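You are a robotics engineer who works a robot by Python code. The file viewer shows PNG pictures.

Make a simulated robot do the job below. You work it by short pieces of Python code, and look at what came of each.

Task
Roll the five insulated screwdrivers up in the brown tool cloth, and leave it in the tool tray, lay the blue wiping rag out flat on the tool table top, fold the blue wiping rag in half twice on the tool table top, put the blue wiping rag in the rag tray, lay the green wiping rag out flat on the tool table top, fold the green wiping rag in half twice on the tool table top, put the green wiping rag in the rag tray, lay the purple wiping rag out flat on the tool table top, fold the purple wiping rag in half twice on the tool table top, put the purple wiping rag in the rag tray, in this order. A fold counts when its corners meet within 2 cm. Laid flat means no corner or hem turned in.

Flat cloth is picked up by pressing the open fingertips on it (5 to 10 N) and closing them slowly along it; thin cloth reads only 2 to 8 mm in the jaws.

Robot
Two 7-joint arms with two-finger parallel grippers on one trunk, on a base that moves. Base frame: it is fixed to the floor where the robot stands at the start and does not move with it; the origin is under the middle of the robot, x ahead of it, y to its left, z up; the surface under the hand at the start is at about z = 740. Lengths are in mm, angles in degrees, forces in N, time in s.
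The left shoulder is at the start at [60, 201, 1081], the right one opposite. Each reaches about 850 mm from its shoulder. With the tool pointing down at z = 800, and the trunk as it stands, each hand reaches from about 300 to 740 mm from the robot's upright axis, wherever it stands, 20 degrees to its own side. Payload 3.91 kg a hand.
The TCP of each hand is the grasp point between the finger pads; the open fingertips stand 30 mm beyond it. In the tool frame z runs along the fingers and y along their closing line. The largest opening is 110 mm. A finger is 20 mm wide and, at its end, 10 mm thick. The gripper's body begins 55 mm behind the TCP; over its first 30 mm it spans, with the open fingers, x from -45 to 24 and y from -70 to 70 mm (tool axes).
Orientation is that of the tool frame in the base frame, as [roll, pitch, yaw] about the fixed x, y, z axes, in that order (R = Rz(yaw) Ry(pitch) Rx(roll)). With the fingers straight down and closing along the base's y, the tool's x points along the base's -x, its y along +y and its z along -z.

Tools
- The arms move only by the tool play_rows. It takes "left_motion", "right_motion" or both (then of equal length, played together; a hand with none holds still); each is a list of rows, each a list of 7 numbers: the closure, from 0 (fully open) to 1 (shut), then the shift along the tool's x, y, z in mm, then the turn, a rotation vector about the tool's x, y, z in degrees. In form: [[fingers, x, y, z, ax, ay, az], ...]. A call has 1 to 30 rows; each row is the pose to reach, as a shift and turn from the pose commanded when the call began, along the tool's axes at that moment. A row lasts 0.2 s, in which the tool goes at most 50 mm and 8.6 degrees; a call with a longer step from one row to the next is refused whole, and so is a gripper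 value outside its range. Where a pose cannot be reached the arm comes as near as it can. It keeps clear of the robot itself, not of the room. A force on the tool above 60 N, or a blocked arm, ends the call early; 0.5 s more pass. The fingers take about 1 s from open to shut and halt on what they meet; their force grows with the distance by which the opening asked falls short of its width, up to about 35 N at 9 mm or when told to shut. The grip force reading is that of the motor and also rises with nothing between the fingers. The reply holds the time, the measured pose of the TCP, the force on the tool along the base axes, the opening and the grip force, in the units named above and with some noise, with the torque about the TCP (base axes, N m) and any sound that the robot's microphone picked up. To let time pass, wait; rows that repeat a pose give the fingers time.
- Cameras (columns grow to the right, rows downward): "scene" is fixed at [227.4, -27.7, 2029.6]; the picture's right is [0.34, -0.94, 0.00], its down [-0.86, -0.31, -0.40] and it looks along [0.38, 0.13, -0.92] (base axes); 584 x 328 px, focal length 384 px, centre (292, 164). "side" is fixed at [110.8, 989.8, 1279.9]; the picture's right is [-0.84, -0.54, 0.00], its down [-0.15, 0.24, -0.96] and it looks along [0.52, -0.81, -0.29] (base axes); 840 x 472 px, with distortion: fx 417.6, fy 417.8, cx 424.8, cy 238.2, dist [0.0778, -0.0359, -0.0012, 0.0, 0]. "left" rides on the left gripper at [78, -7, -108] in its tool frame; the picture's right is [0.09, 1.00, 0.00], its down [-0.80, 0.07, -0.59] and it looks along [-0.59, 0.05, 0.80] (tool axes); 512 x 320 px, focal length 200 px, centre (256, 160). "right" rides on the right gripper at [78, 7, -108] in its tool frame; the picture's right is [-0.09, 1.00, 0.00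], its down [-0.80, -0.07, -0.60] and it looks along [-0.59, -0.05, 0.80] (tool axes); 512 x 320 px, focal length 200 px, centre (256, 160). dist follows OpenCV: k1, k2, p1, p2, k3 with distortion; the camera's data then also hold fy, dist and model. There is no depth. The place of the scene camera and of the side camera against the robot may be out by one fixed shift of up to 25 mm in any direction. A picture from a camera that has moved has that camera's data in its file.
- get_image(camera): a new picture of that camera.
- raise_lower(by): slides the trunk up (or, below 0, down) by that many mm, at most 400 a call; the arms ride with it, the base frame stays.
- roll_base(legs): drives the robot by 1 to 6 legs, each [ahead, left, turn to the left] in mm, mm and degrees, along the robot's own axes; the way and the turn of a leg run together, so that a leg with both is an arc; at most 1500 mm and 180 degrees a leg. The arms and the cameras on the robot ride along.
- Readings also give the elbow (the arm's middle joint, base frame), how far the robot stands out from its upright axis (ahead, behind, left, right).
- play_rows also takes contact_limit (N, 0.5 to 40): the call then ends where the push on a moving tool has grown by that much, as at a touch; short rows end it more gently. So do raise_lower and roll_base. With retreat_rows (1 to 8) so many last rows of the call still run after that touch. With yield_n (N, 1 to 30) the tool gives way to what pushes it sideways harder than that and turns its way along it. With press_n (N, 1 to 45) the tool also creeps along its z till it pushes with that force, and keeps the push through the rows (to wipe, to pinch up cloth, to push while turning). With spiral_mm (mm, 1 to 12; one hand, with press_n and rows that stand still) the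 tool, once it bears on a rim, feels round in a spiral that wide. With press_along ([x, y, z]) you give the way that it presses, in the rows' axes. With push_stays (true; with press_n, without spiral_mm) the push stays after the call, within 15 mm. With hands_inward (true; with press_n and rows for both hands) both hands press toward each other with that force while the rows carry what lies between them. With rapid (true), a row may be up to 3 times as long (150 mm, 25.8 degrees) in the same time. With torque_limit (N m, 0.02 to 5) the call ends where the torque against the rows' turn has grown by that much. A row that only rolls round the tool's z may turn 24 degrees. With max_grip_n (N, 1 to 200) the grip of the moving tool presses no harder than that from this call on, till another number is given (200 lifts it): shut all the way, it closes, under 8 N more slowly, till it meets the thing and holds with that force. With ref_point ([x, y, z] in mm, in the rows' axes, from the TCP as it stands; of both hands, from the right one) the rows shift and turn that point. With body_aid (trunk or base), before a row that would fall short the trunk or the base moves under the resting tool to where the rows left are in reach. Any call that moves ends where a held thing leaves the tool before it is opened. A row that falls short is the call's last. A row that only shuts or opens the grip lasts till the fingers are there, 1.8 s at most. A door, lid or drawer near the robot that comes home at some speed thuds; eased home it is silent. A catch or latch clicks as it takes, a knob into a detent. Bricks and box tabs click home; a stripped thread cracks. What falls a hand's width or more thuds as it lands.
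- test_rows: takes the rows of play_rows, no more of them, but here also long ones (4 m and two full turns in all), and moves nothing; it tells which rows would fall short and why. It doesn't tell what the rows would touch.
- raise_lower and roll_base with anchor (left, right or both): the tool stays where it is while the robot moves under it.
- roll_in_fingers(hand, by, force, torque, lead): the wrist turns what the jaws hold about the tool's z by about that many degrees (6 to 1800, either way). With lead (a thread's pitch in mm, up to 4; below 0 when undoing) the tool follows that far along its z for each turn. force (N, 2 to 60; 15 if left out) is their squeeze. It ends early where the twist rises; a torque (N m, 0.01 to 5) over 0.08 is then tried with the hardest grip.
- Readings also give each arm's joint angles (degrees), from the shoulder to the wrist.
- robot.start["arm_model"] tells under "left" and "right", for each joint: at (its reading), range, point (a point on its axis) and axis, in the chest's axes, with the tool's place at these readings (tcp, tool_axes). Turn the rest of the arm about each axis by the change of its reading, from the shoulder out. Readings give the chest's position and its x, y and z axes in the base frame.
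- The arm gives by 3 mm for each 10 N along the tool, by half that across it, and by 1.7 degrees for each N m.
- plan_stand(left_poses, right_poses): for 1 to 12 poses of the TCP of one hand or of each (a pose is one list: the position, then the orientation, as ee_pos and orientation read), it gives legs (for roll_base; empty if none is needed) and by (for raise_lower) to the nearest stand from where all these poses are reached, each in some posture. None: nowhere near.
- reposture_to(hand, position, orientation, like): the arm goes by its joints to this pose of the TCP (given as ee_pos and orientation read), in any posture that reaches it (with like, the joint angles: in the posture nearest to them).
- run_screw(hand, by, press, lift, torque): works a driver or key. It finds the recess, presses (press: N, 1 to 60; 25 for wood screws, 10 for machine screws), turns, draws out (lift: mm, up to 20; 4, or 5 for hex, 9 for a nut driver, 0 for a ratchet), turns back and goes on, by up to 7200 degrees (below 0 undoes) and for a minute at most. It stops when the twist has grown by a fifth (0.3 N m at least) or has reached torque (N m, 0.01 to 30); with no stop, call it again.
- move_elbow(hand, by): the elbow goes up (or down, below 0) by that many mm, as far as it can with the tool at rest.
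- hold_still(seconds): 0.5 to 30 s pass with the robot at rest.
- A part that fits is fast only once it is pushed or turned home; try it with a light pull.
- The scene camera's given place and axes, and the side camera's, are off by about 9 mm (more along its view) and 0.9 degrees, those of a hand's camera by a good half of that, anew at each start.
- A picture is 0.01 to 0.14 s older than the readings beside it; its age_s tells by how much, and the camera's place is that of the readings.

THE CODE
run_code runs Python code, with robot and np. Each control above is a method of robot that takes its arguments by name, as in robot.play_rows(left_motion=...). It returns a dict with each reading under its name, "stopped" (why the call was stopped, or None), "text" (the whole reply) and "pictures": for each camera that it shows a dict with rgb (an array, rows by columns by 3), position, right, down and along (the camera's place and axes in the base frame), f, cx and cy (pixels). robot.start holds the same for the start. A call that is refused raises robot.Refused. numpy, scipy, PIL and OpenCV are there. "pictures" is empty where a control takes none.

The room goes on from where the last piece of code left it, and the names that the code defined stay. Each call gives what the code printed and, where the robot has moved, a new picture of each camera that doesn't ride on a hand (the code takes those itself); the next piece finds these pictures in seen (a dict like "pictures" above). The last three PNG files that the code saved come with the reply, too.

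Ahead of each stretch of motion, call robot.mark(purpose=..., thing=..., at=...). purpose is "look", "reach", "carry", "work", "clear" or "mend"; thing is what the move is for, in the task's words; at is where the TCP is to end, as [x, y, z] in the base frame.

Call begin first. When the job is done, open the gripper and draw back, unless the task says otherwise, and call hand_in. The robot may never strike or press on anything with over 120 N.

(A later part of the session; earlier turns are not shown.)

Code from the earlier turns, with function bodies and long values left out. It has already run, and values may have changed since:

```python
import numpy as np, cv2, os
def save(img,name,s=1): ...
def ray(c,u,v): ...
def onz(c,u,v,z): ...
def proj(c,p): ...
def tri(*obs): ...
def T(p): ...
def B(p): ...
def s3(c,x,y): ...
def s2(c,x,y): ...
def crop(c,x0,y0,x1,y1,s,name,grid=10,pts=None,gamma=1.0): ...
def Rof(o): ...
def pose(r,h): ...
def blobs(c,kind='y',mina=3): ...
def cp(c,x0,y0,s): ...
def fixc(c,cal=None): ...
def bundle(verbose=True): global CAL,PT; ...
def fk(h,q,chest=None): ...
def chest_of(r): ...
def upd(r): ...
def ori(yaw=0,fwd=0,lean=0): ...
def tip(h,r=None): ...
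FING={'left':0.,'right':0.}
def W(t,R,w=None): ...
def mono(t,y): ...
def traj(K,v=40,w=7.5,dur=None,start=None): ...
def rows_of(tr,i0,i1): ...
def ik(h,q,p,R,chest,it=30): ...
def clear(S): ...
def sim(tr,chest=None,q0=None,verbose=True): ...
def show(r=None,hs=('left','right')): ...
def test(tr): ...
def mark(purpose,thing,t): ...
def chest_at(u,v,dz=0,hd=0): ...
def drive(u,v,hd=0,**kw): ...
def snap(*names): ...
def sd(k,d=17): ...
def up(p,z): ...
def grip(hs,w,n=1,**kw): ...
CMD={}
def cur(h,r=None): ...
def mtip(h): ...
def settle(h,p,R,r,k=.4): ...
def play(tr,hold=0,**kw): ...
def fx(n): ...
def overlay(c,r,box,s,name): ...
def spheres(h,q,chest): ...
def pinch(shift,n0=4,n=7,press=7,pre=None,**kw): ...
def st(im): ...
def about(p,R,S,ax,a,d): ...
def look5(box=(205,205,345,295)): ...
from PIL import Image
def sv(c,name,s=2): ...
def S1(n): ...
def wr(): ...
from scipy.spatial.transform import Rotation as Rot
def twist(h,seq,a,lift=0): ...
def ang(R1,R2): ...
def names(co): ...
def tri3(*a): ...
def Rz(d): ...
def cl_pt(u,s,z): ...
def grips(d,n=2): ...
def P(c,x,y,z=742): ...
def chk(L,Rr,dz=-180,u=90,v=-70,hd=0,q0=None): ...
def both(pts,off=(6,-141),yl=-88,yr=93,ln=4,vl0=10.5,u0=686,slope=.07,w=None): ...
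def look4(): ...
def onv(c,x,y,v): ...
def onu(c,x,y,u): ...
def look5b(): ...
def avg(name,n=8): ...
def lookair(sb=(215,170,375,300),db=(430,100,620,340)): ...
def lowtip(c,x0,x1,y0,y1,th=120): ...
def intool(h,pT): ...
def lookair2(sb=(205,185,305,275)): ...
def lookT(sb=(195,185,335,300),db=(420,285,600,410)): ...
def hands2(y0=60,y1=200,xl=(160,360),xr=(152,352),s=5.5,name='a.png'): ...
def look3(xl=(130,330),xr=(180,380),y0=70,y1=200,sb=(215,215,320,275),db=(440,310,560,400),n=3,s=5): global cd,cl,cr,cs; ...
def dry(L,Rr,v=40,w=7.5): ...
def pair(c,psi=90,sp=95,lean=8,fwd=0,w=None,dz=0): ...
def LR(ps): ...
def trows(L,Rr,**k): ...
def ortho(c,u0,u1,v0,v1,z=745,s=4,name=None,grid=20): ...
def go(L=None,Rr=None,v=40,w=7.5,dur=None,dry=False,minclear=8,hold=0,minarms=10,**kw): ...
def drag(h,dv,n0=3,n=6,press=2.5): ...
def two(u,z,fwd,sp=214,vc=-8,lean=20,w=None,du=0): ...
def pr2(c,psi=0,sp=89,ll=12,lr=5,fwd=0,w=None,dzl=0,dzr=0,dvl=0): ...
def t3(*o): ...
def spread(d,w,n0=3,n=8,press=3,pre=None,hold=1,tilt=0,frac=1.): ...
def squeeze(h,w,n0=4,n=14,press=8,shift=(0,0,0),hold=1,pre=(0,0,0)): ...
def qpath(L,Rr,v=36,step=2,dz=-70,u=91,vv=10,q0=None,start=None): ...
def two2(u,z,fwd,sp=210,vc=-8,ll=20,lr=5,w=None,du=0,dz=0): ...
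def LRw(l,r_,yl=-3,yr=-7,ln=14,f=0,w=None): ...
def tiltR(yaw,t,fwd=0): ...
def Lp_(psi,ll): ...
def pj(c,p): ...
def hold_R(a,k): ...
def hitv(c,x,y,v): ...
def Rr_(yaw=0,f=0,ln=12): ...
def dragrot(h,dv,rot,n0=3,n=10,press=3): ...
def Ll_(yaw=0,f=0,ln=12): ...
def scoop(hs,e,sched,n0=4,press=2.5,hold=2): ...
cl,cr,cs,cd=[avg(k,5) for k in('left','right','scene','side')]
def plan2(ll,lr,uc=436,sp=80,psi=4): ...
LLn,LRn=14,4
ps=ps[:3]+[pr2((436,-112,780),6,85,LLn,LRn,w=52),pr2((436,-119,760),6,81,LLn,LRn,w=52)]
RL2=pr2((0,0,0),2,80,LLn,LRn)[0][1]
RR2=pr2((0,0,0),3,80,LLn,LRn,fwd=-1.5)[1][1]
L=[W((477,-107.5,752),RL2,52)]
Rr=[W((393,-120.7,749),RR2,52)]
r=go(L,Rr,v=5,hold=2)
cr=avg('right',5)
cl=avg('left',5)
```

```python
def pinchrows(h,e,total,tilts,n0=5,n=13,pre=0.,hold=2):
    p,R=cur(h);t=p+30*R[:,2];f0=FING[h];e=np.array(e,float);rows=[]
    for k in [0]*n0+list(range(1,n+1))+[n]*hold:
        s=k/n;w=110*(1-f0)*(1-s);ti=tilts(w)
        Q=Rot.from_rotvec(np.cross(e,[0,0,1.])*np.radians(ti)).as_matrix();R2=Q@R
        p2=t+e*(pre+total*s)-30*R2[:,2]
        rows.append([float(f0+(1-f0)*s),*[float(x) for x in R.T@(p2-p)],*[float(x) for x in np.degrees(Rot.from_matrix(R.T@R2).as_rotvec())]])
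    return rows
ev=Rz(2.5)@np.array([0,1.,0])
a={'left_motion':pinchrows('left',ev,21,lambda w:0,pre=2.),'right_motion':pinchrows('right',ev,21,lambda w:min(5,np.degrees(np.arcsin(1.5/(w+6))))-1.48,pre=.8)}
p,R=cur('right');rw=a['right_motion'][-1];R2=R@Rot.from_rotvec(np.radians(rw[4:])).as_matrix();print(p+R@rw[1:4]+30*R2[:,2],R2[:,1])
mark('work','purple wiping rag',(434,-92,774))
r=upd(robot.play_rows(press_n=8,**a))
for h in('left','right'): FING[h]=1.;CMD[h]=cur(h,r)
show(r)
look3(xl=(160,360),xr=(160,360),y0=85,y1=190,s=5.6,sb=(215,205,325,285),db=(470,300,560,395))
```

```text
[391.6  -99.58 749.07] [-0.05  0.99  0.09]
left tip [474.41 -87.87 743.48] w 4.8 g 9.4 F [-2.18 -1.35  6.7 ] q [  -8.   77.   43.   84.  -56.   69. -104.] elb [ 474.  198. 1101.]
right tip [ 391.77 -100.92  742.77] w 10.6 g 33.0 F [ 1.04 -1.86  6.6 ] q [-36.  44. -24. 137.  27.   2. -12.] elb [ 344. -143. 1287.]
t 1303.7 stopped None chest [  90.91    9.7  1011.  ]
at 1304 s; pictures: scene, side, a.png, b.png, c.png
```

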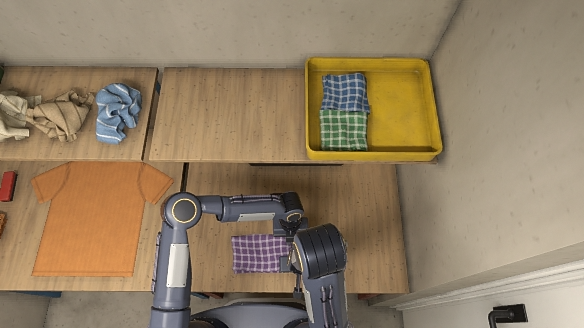

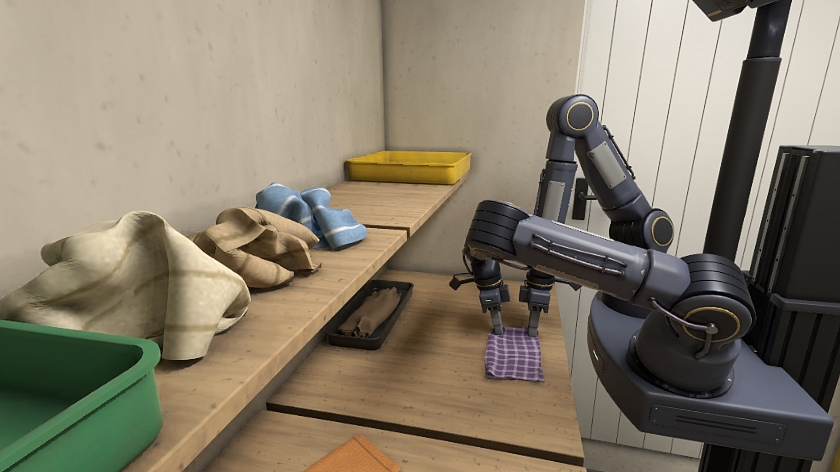

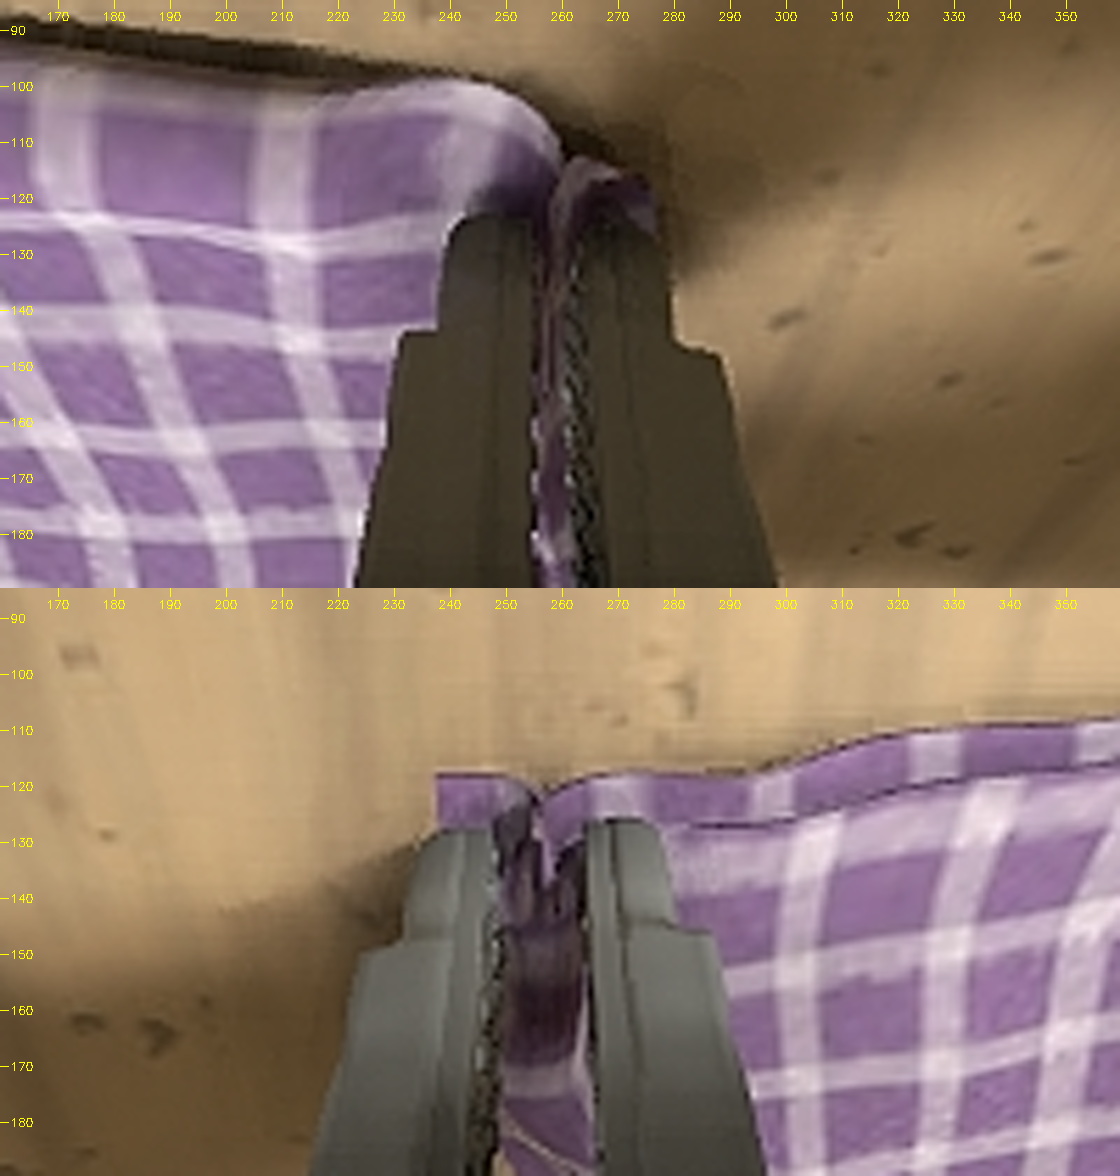

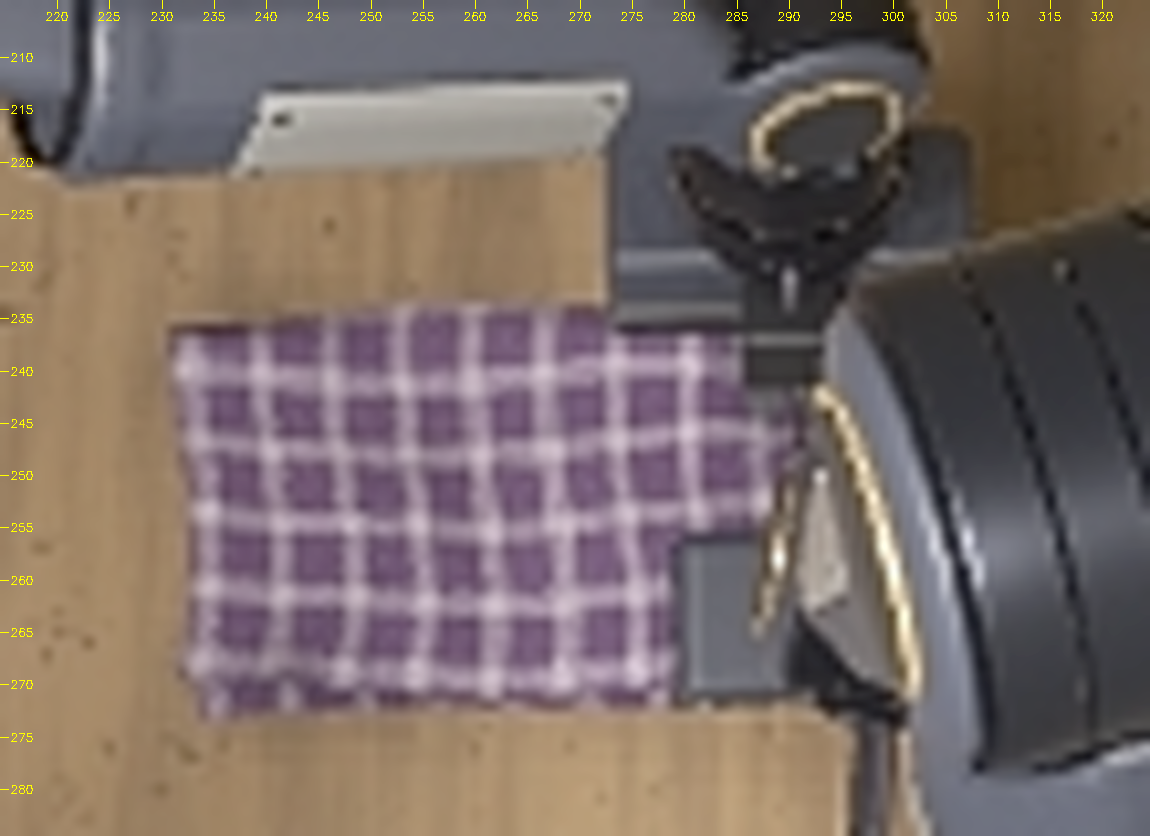

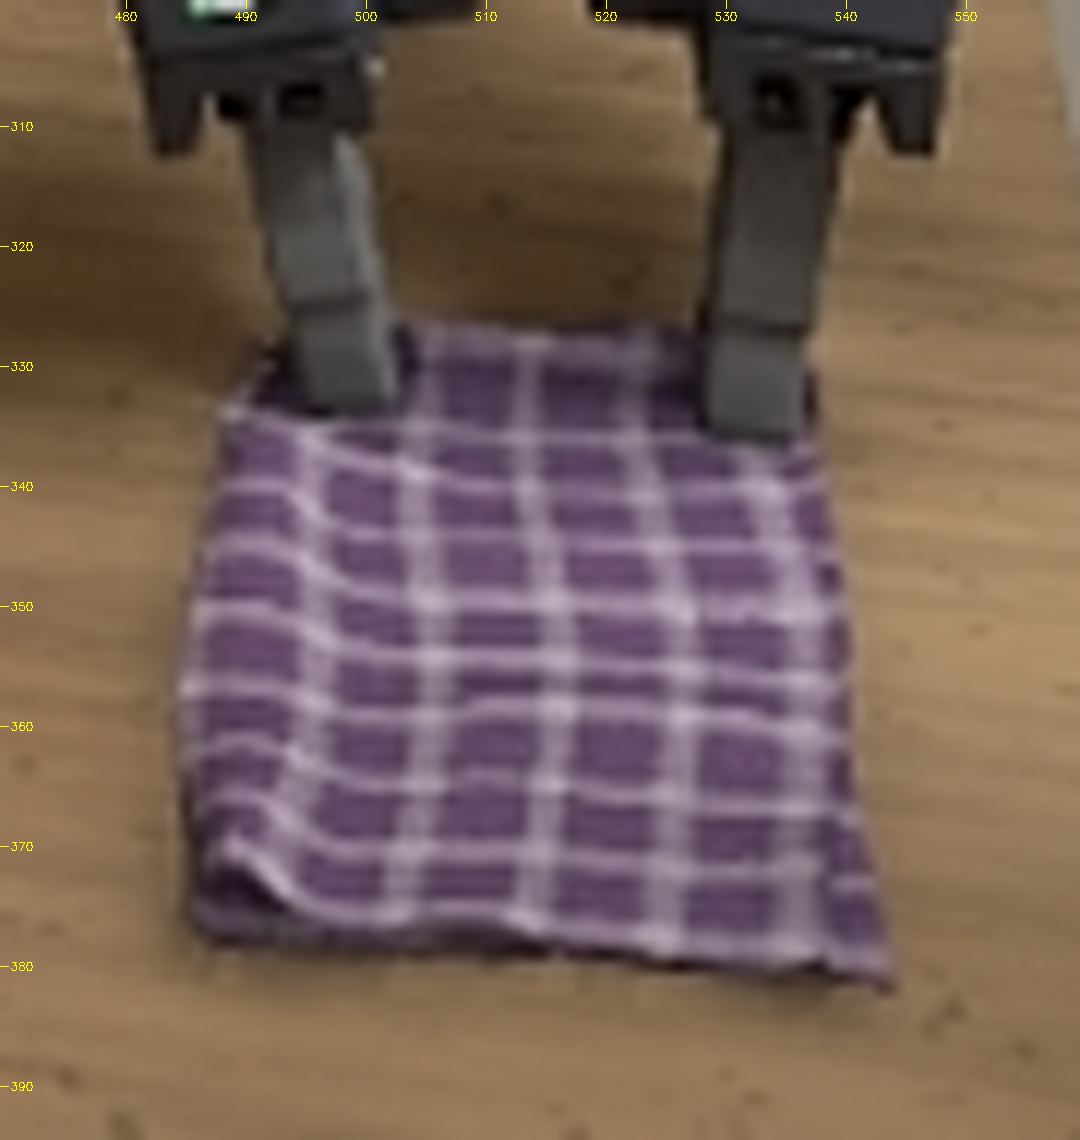

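```python
print('stat NL',P(cd,543.7,382,742),'FL',P(cd,538,380,746),'crease',P(cd,485.5,376.5,744),P(cs,230.7,236,748))
def a2(ul,vl,ur,vr,z,psi=4,fl=0,fr=0,w=None,dzr=0):
    return W((ul,vl,z),pr2((0,0,0),psi,80,LLn,LRn,fwd=fl)[0][1],w),W((ur,vr,z+dzr),pr2((0,0,0),psi,80,LLn,LRn,fwd=fr)[1][1],w)
arc=[a2(474.5,-81,392,-94,760,3,0,-3),a2(473.5,-62,391.5,-75,788,3.5,0,-1),a2(472,-24,390.5,-36,809,4),a2(470,6,389.5,-6,800,5),a2(468.5,33,388.5,22,779,5.5),a2(467.5,48,388,37,763,6)]
L,Rr=LR(arc);dry(L,Rr,v=16)
mark('work','purple wiping rag',(427,50,785))
r=go(L,Rr,v=[10,15,17,16,13,10],hold=1);show(r)
look3(xl=(130,360),xr=(160,390),y0=70,y1=190,s=5,sb=(215,205,325,285),db=(470,320,560,395))
```

```text
stat NL [367.3 100.2 742. ] FL [379.2 102.1 746. ] crease [488.6 115.  744. ] [489.1 116.3 748. ]
 sim left rows 13 clear (54, 'wrist-shelf', 7) ikerr 0.2 q [  11.   63.   44.  103.  -57.   66. -108.] elbow [ 444.  318. 1136.]
 sim right rows 13 clear (79, 'body-table', 0) ikerr 0.2 q [-73.  57. -34. 122.  34.  23.  10.] elbow [ 234.    0. 1275.]
 arms (32, 'body/body', 13)
left tip [465.32  49.63 758.5 ] w 4.2 g 6.9 F [ 0.17  0.79 -1.  ] q [  11.   63.   43.  103.  -57.   65. -108.] elb [ 441.  318. 1137.]
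right tip [387.57  40.48 760.98] w 10.5 g 32.6 F [0.7  0.18 0.7 ] q [-72.  57. -33. 122.  32.  22.  11.] elb [ 239.   -1. 1279.]
t 1307.1 stopped None chest [  91.34   10.6  1012.8 ]
at 1307 s; pictures: scene, side, a.png, b.png, c.png
```

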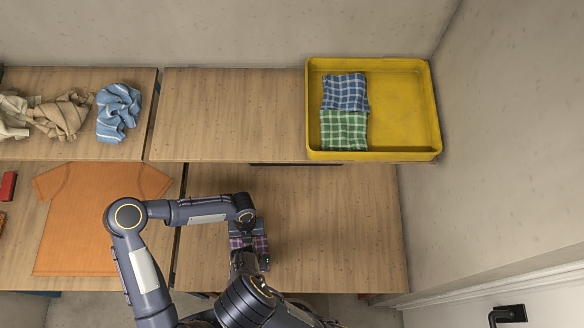

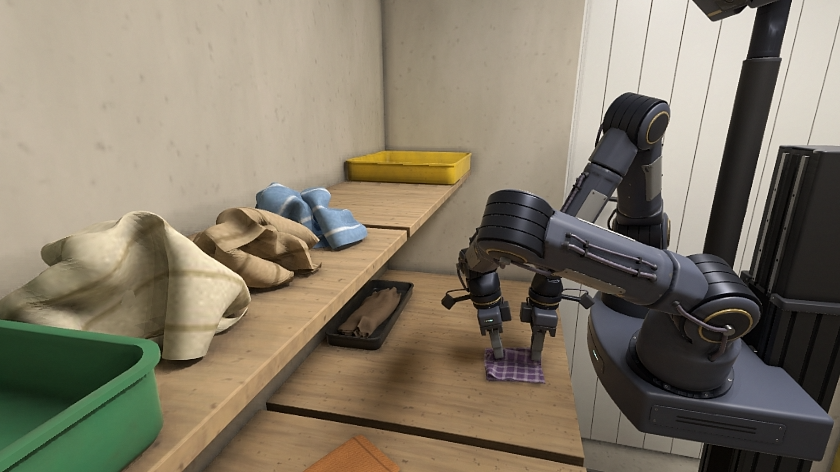

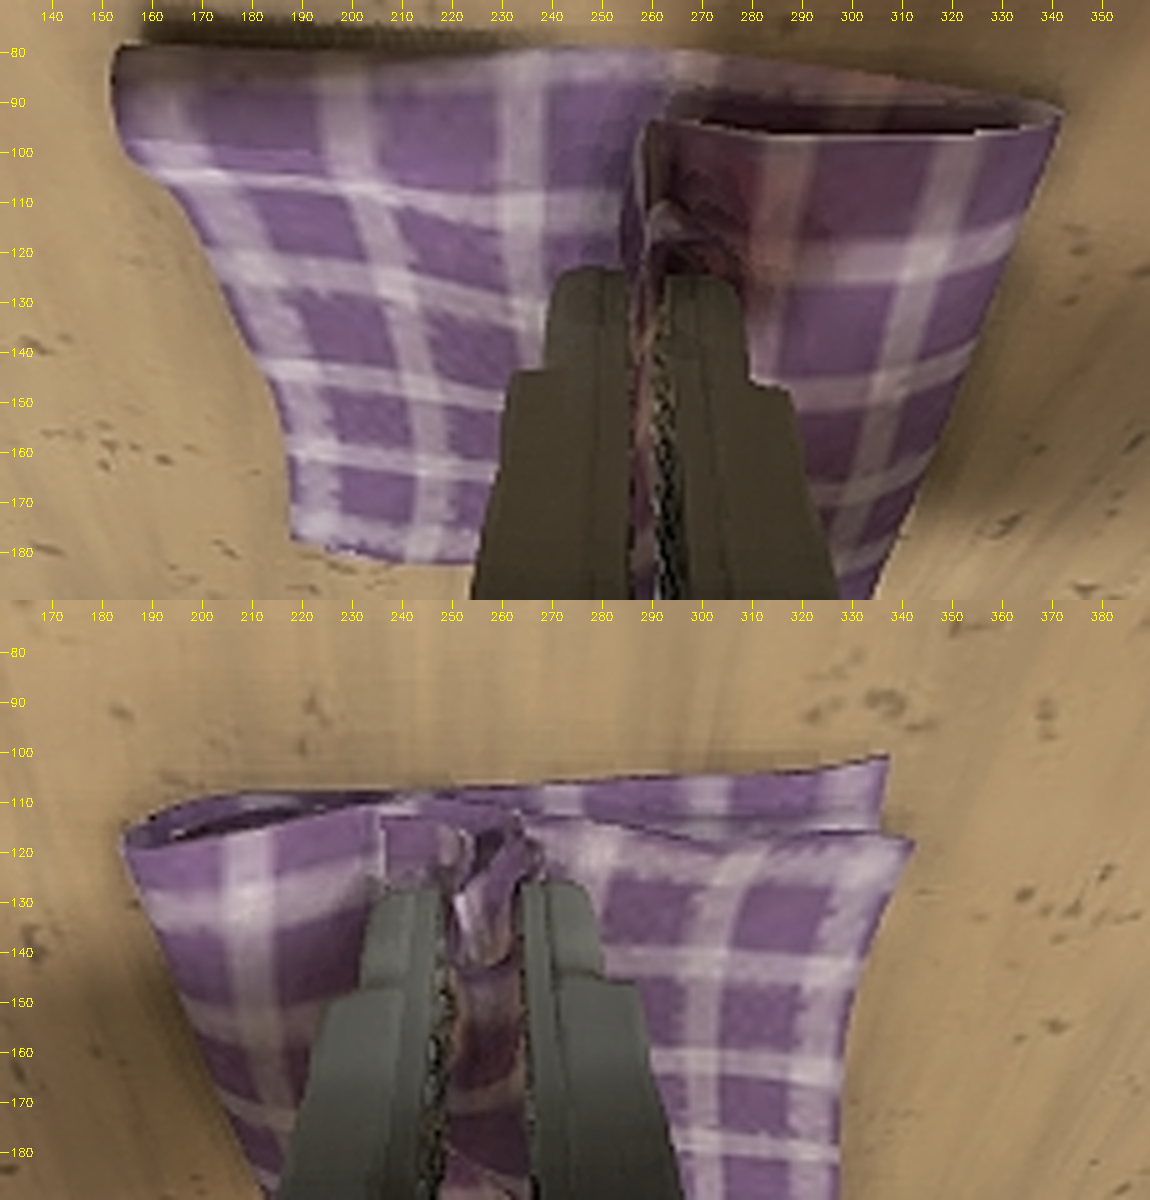

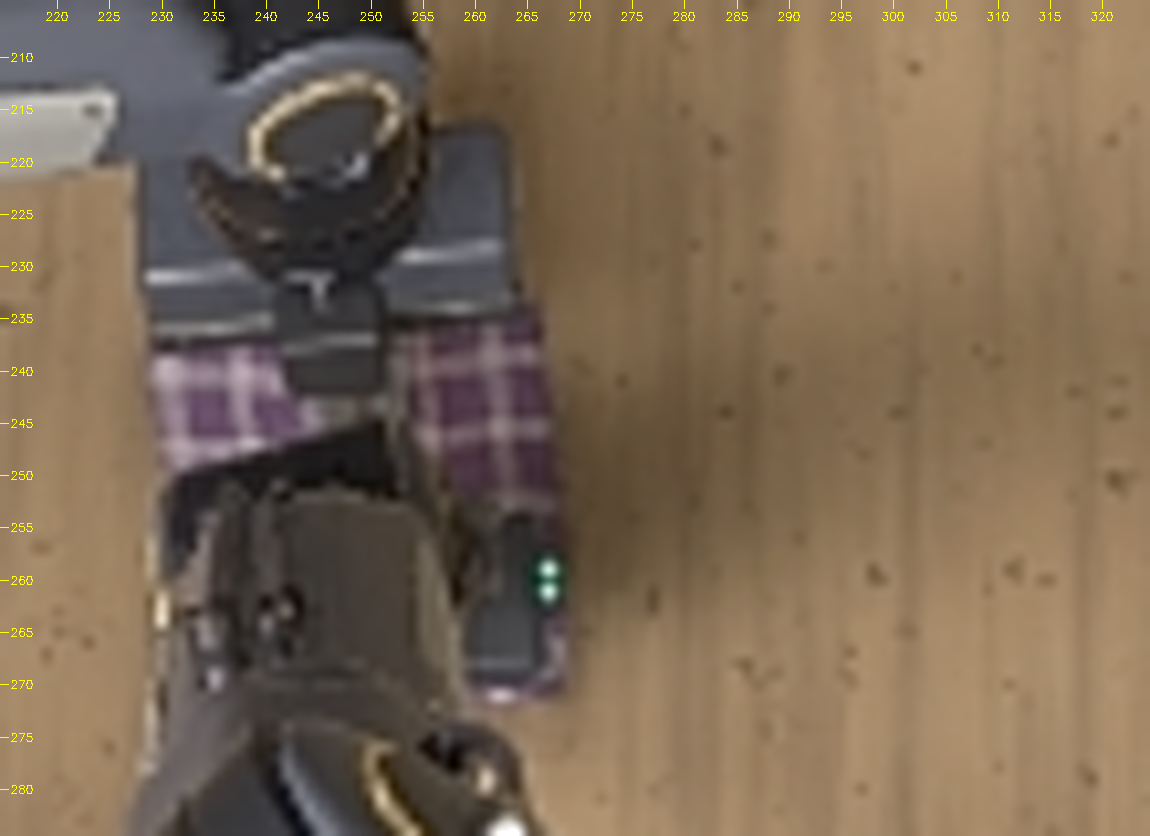

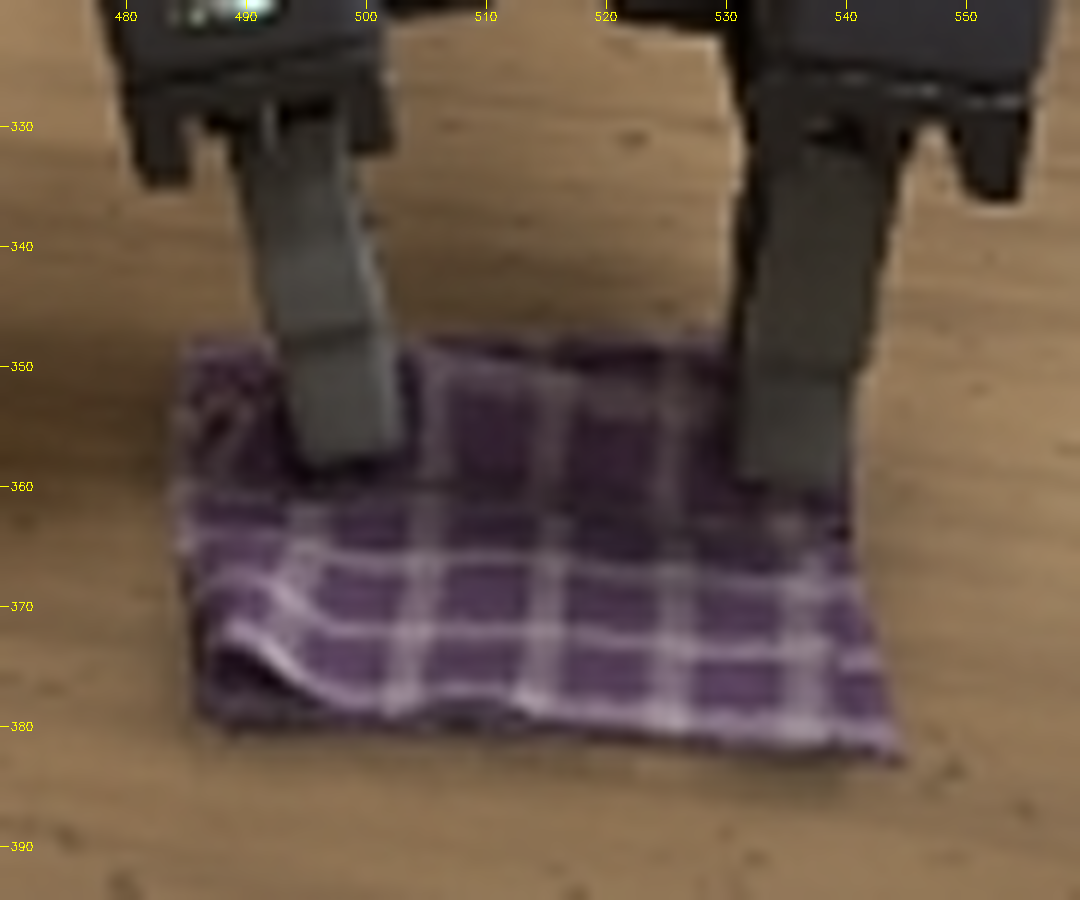

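```python
cl=avg('left',6);cr=avg('right',6)
crop(cl,140,65,350,150,5.5,'a.png',grid=10,gamma=.65);crop(cr,175,90,350,160,6.6,'b.png',grid=10,gamma=.75)
a=P(cr,337.5,100.5,742);b=P(cr,184,117,749);print('near',a,b,a[1]-b[1],'FL',P(cr,342.5,118,750))
print('near top stripes',[P(cr,x,y,z)[:2] for x,y,z in[(210,122,754),(240,114,753)]],'low',[P(cr,x,y,742)[:2] for x,y in[(331,106),(302,108),(271,109),(241,109)]])
a=P(cl,152,88,748);b=P(cl,342,93,752);print('far',a,b,a[1]-b[1])
print('far top stripes',[P(cl,x,y,z)[:2] for x,y,z in[(321,103,757),(287,103,755)]],'low',[P(cl,x,y,z)[:2] for x,y,z in[(163,92,751),(199,92,751),(233,90,751),(268,84,750)]])
```

```text
near [361.2 101.3 742. ] [373.7 -18.4 749. ] 119.69999999999999 FL [372.  105.8 750. ]
near top stripes [array([375. ,   2.5]), array([368.4,  25.7])] low [array([365.9,  97.4]), array([368. ,  74.6]), array([369.3,  49.9]), array([369.7,  25.9])]
far [484.8 123.  748. ] [507.8   2.5 752. ] 120.5
far top stripes [array([501.3,  14.6]), array([495.8,  35.1])] low [array([485.3, 115.1]), array([489.9,  92. ]), array([495.7,  70.5]), array([503.5,  49.4])]
at 1307 s; pictures: a.png, b.png
```

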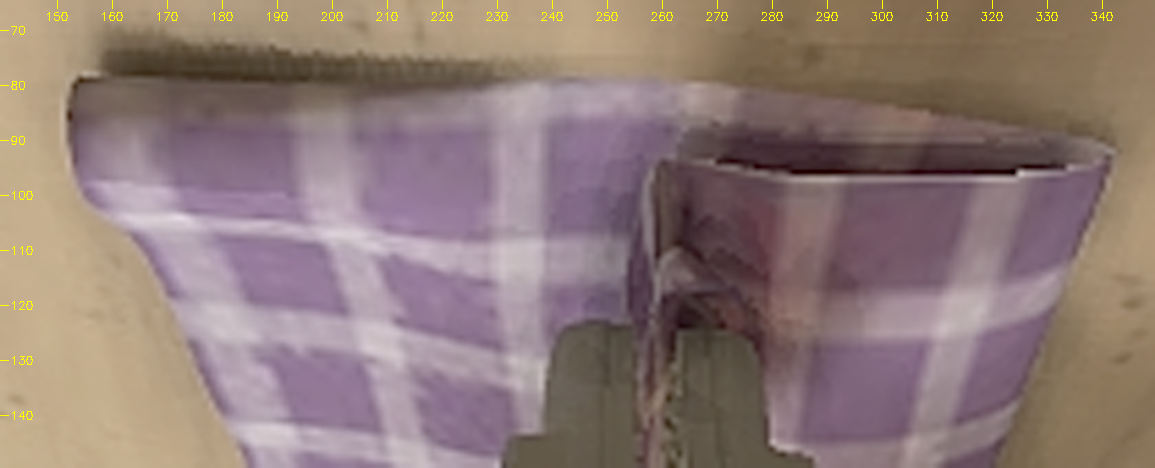

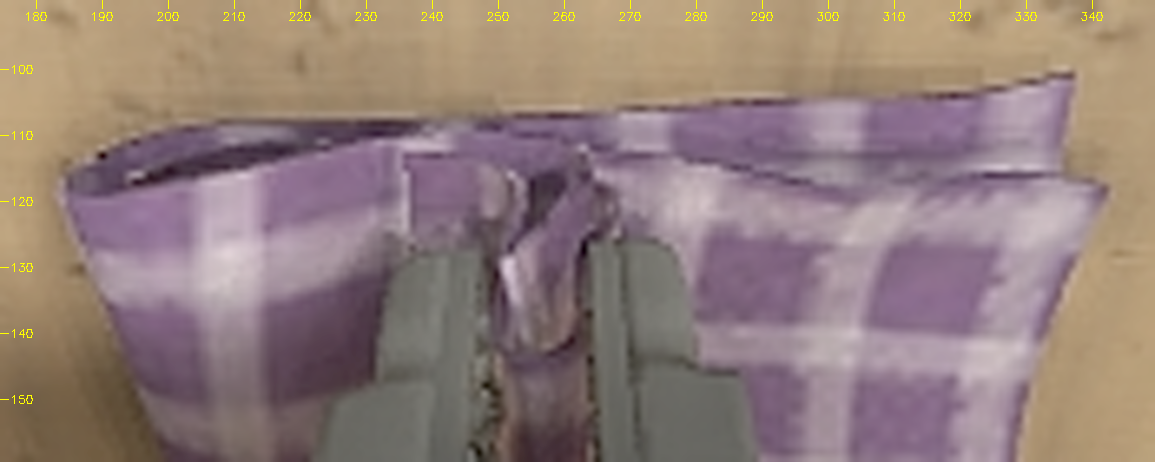

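```python
ps=[a2(467,50,388,38,757,6,dzr=-2)];L,Rr=LR(ps)
r=go(L,Rr,v=5);show(r)
r=grips({'left':24,'right':28},n=2)
ps=[a2(468,52,387,40,782,6,w=26),a2(470,22,390,10,790,5,w=0)];L,Rr=LR(ps)
r=go(L,Rr,v=13,hold=1);show(r)
look3(xl=(130,360),xr=(160,390),y0=50,y1=190,s=4.6,sb=(215,205,325,285),db=(470,320,560,395))
a=ortho(cl,340,530,-50,150,z=750,s=3);b=ortho(cr,340,530,-50,150,z=750,s=3)
Image.fromarray(np.hstack([a,b])).save('b.png')
```

```text
left tip [466.15  49.88 758.8 ] w 4.2 g 6.7 F [0.92 0.2  2.8 ] q [  11.   63.   43.  103.  -57.   65. -108.] elb [ 445.  318. 1134.]
right tip [389.68  37.54 755.08] w 10.5 g 32.1 F [0.61 0.21 1.  ] q [-70.  58. -32. 122.  33.  20.  10.] elb [ 248.    1. 1273.]
t 1308.1 stopped None chest [  91.21   10.54 1012.9 ]
left tip [470.76  24.64 790.23] w 0.1 g 27.2 F [ 0.43 -0.58  0.8 ] q [   7.   62.   45.  100.  -53.   69. -107.] elb [ 448.  301. 1145.]
right tip [391.74   9.17 788.67] w 0.0 g 26.4 F [ 0.13  0.38 -0.6 ] q [-73.  52. -39. 125.  32.  25.   7.] elb [ 225.  -25. 1295.]
t 1311.2 stopped None chest [  91.3    10.19 1013.8 ]
at 1311 s; pictures: scene, side, a.png, c.png, b.png
```

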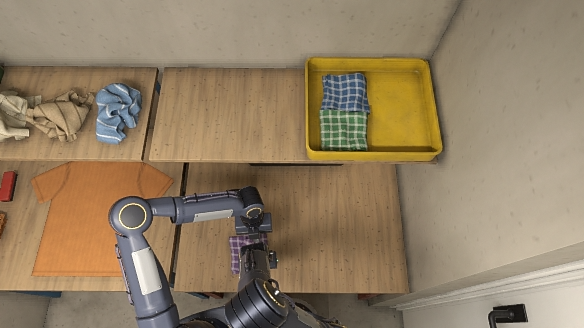

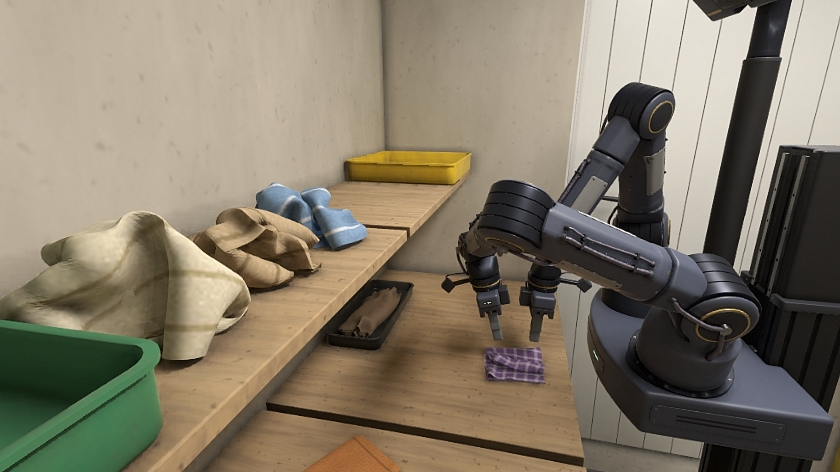

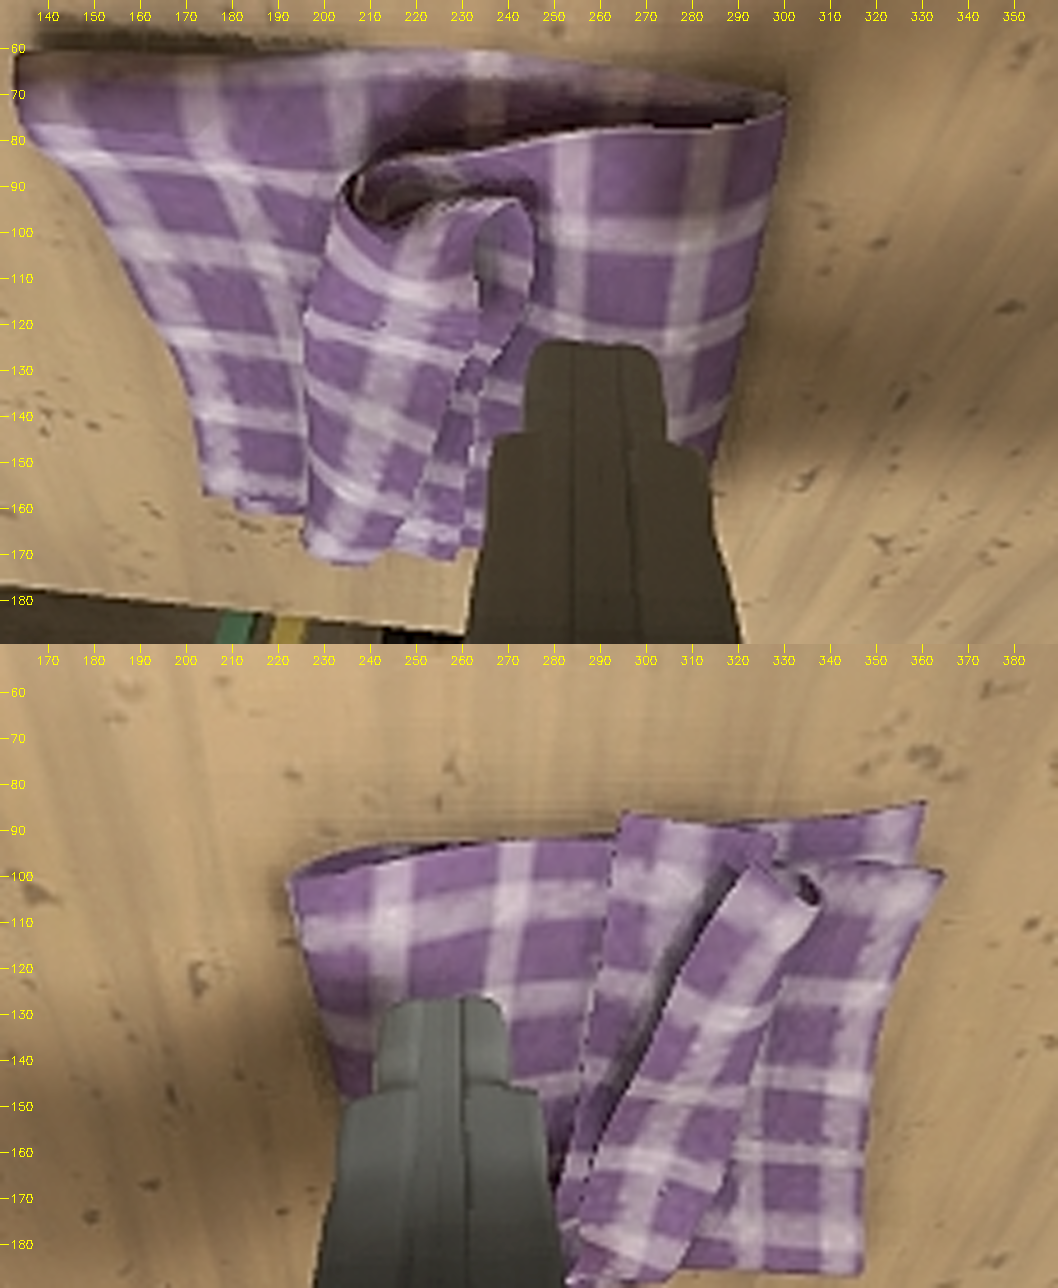

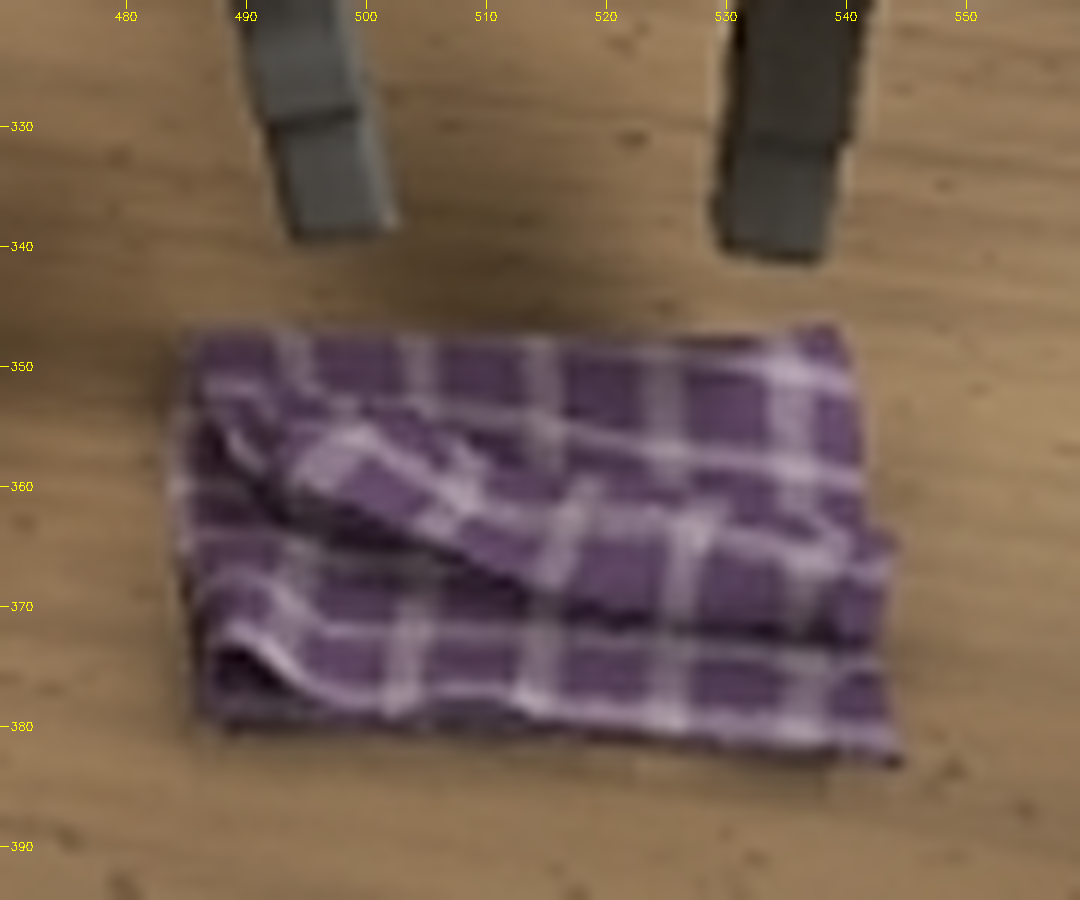

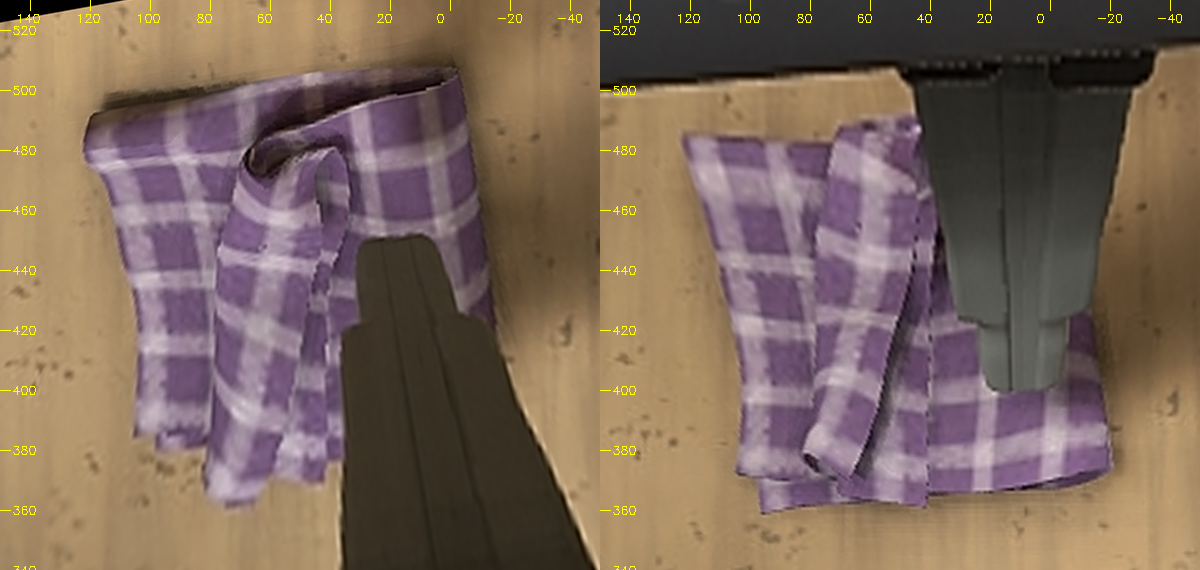

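```python
print(P(cr,293,100,752),P(cr,288,135,752),P(cl,245,110,756),P(cl,238,128,753))
ps=[a2(465,17,391,22,770,5,w=0),a2(465,17,391,23,754,5,w=0,dzr=-2)];L,Rr=LR(ps)
dry(L,Rr,v=10)
mark('work','purple wiping rag',(425,66,780))
r=go(L,Rr,v=10);show(r)
cl,cr=snap('left','right')
Image.fromarray(np.vstack([crop(cl,170,70,330,170,6.5,None,grid=10,gamma=.7),crop(cr,190,80,350,180,6.5,None,grid=10,gamma=.8)])).save('a.png')
```

```text
[372.3  41.1 752. ] [408.   40.8 752. ] [469.1  34.  756. ] [445.3  37.7 753. ]
 sim left rows 6 clear (67, 'fore-shelf', 0) ikerr 0.1 q [   6.   66.   42.  100.  -57.   65. -106.] elbow [ 457.  289. 1129.]
 sim right rows 6 clear (92, 'body-table', 6) ikerr 0.2 q [-69.  58. -33. 123.  35.  19.   7.] elbow [ 254.   -1. 1273.]
 arms (25, 'body/body', 3)
left tip [464.17  16.48 752.77] w 0.1 g 27.3 F [-0.85 -0.01  0.1 ] q [   6.   67.   43.  100.  -58.   65. -105.] elb [ 455.  291. 1124.]
right tip [391.12  23.25 749.36] w 0.0 g 26.4 F [-0.52 -0.56  0.2 ] q [-69.  58. -32. 123.  35.  19.   7.] elb [ 258.   -1. 1271.]
t 1312.7 stopped None chest [  91.42   10.25 1013.6 ]
at 1313 s; pictures: scene, side, a.png
```

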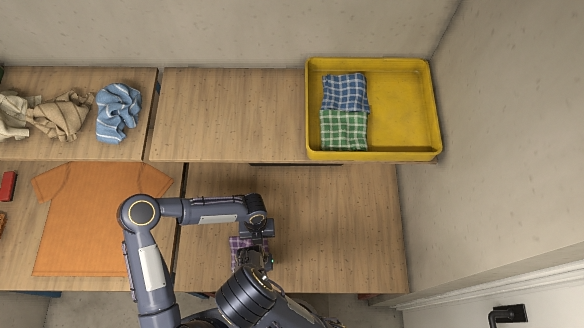

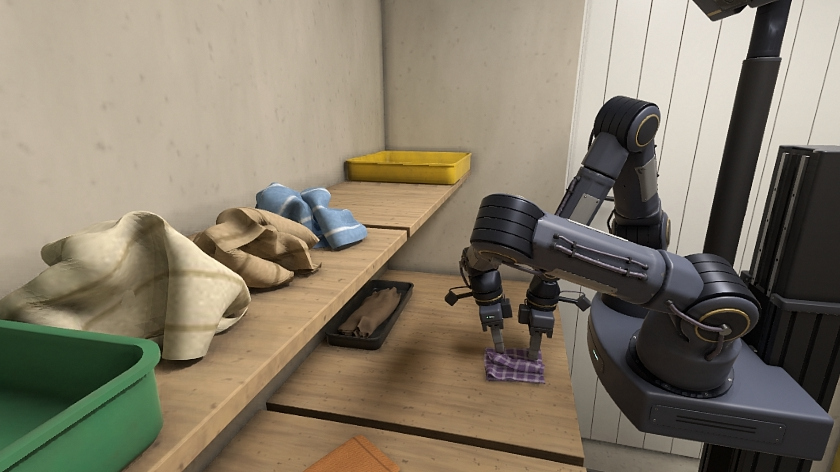

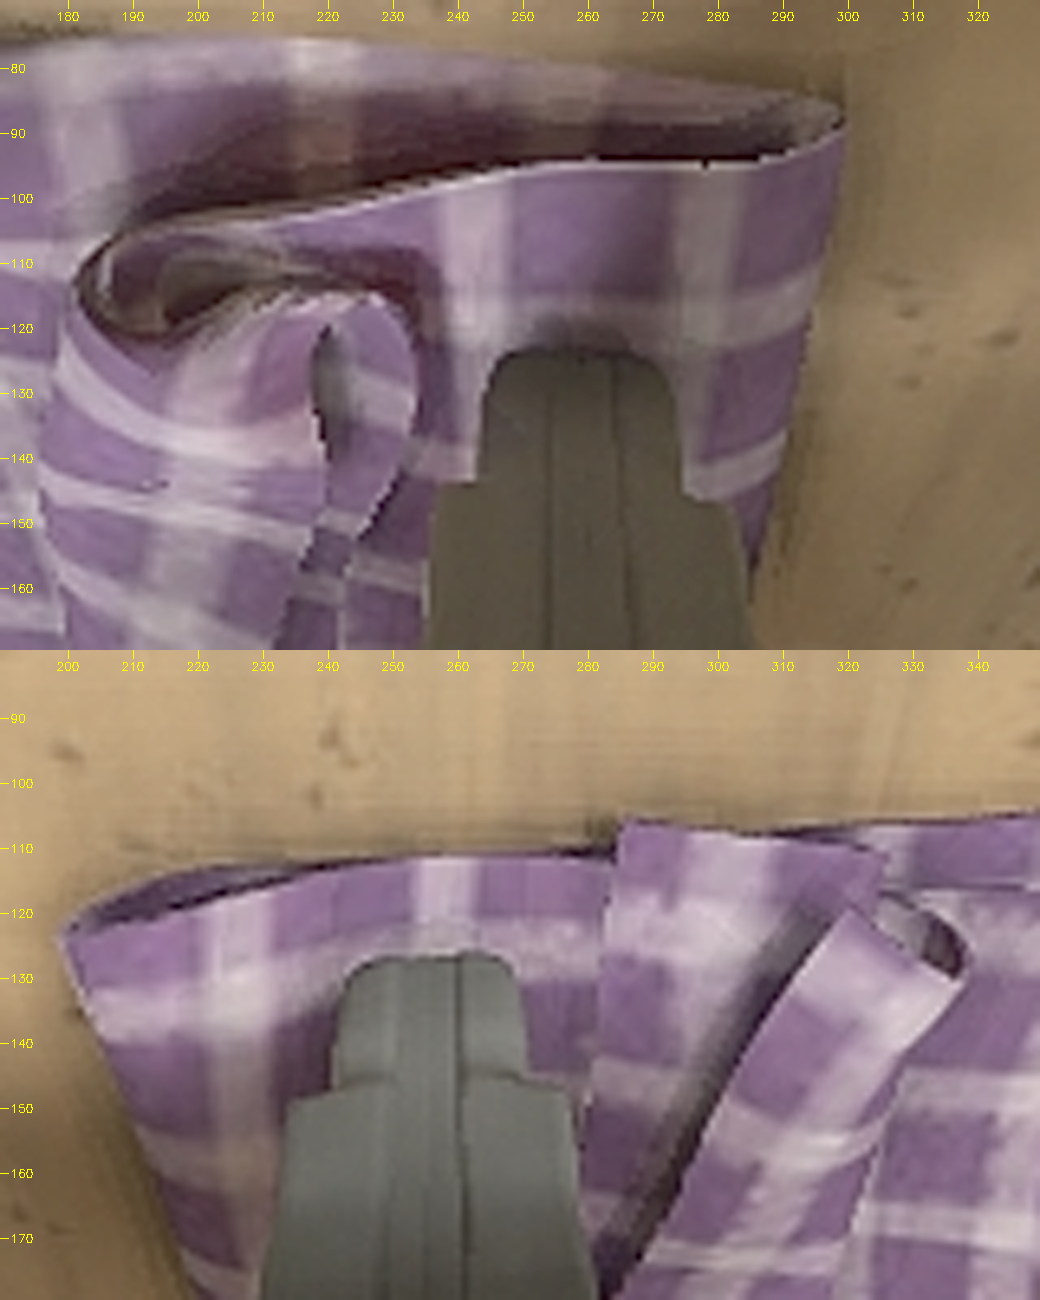

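```python
dv=Rz(4)@np.array([0,1.,0])
r=spread({'left':dv,'right':dv},{'left':102,'right':90},n0=4,n=10,press=4,tilt=1.5);show(r)
look3(xl=(140,380),xr=(140,380),y0=70,y1=190,s=4.8,sb=(215,205,325,285),db=(470,320,560,395))
```

```text
left tip [460.29  68.6  749.08] w 102.2 g 0.0 F [ 0.89  0.11 -0.1 ] q [  12.   62.   41.  105.  -58.   64. -108.] elb [ 440.  321. 1136.]
right tip [388.1   68.19 744.38] w 90.1 g 0.7 F [-0.07 -0.19  4.  ] q [-73.  62. -31. 117.  36.  22.  12.] elb [ 239.   22. 1257.]
t 1316.1 stopped None chest [  91.11   10.26 1013.6 ]
at 1316 s; pictures: scene, side, a.png, b.png, c.png
```

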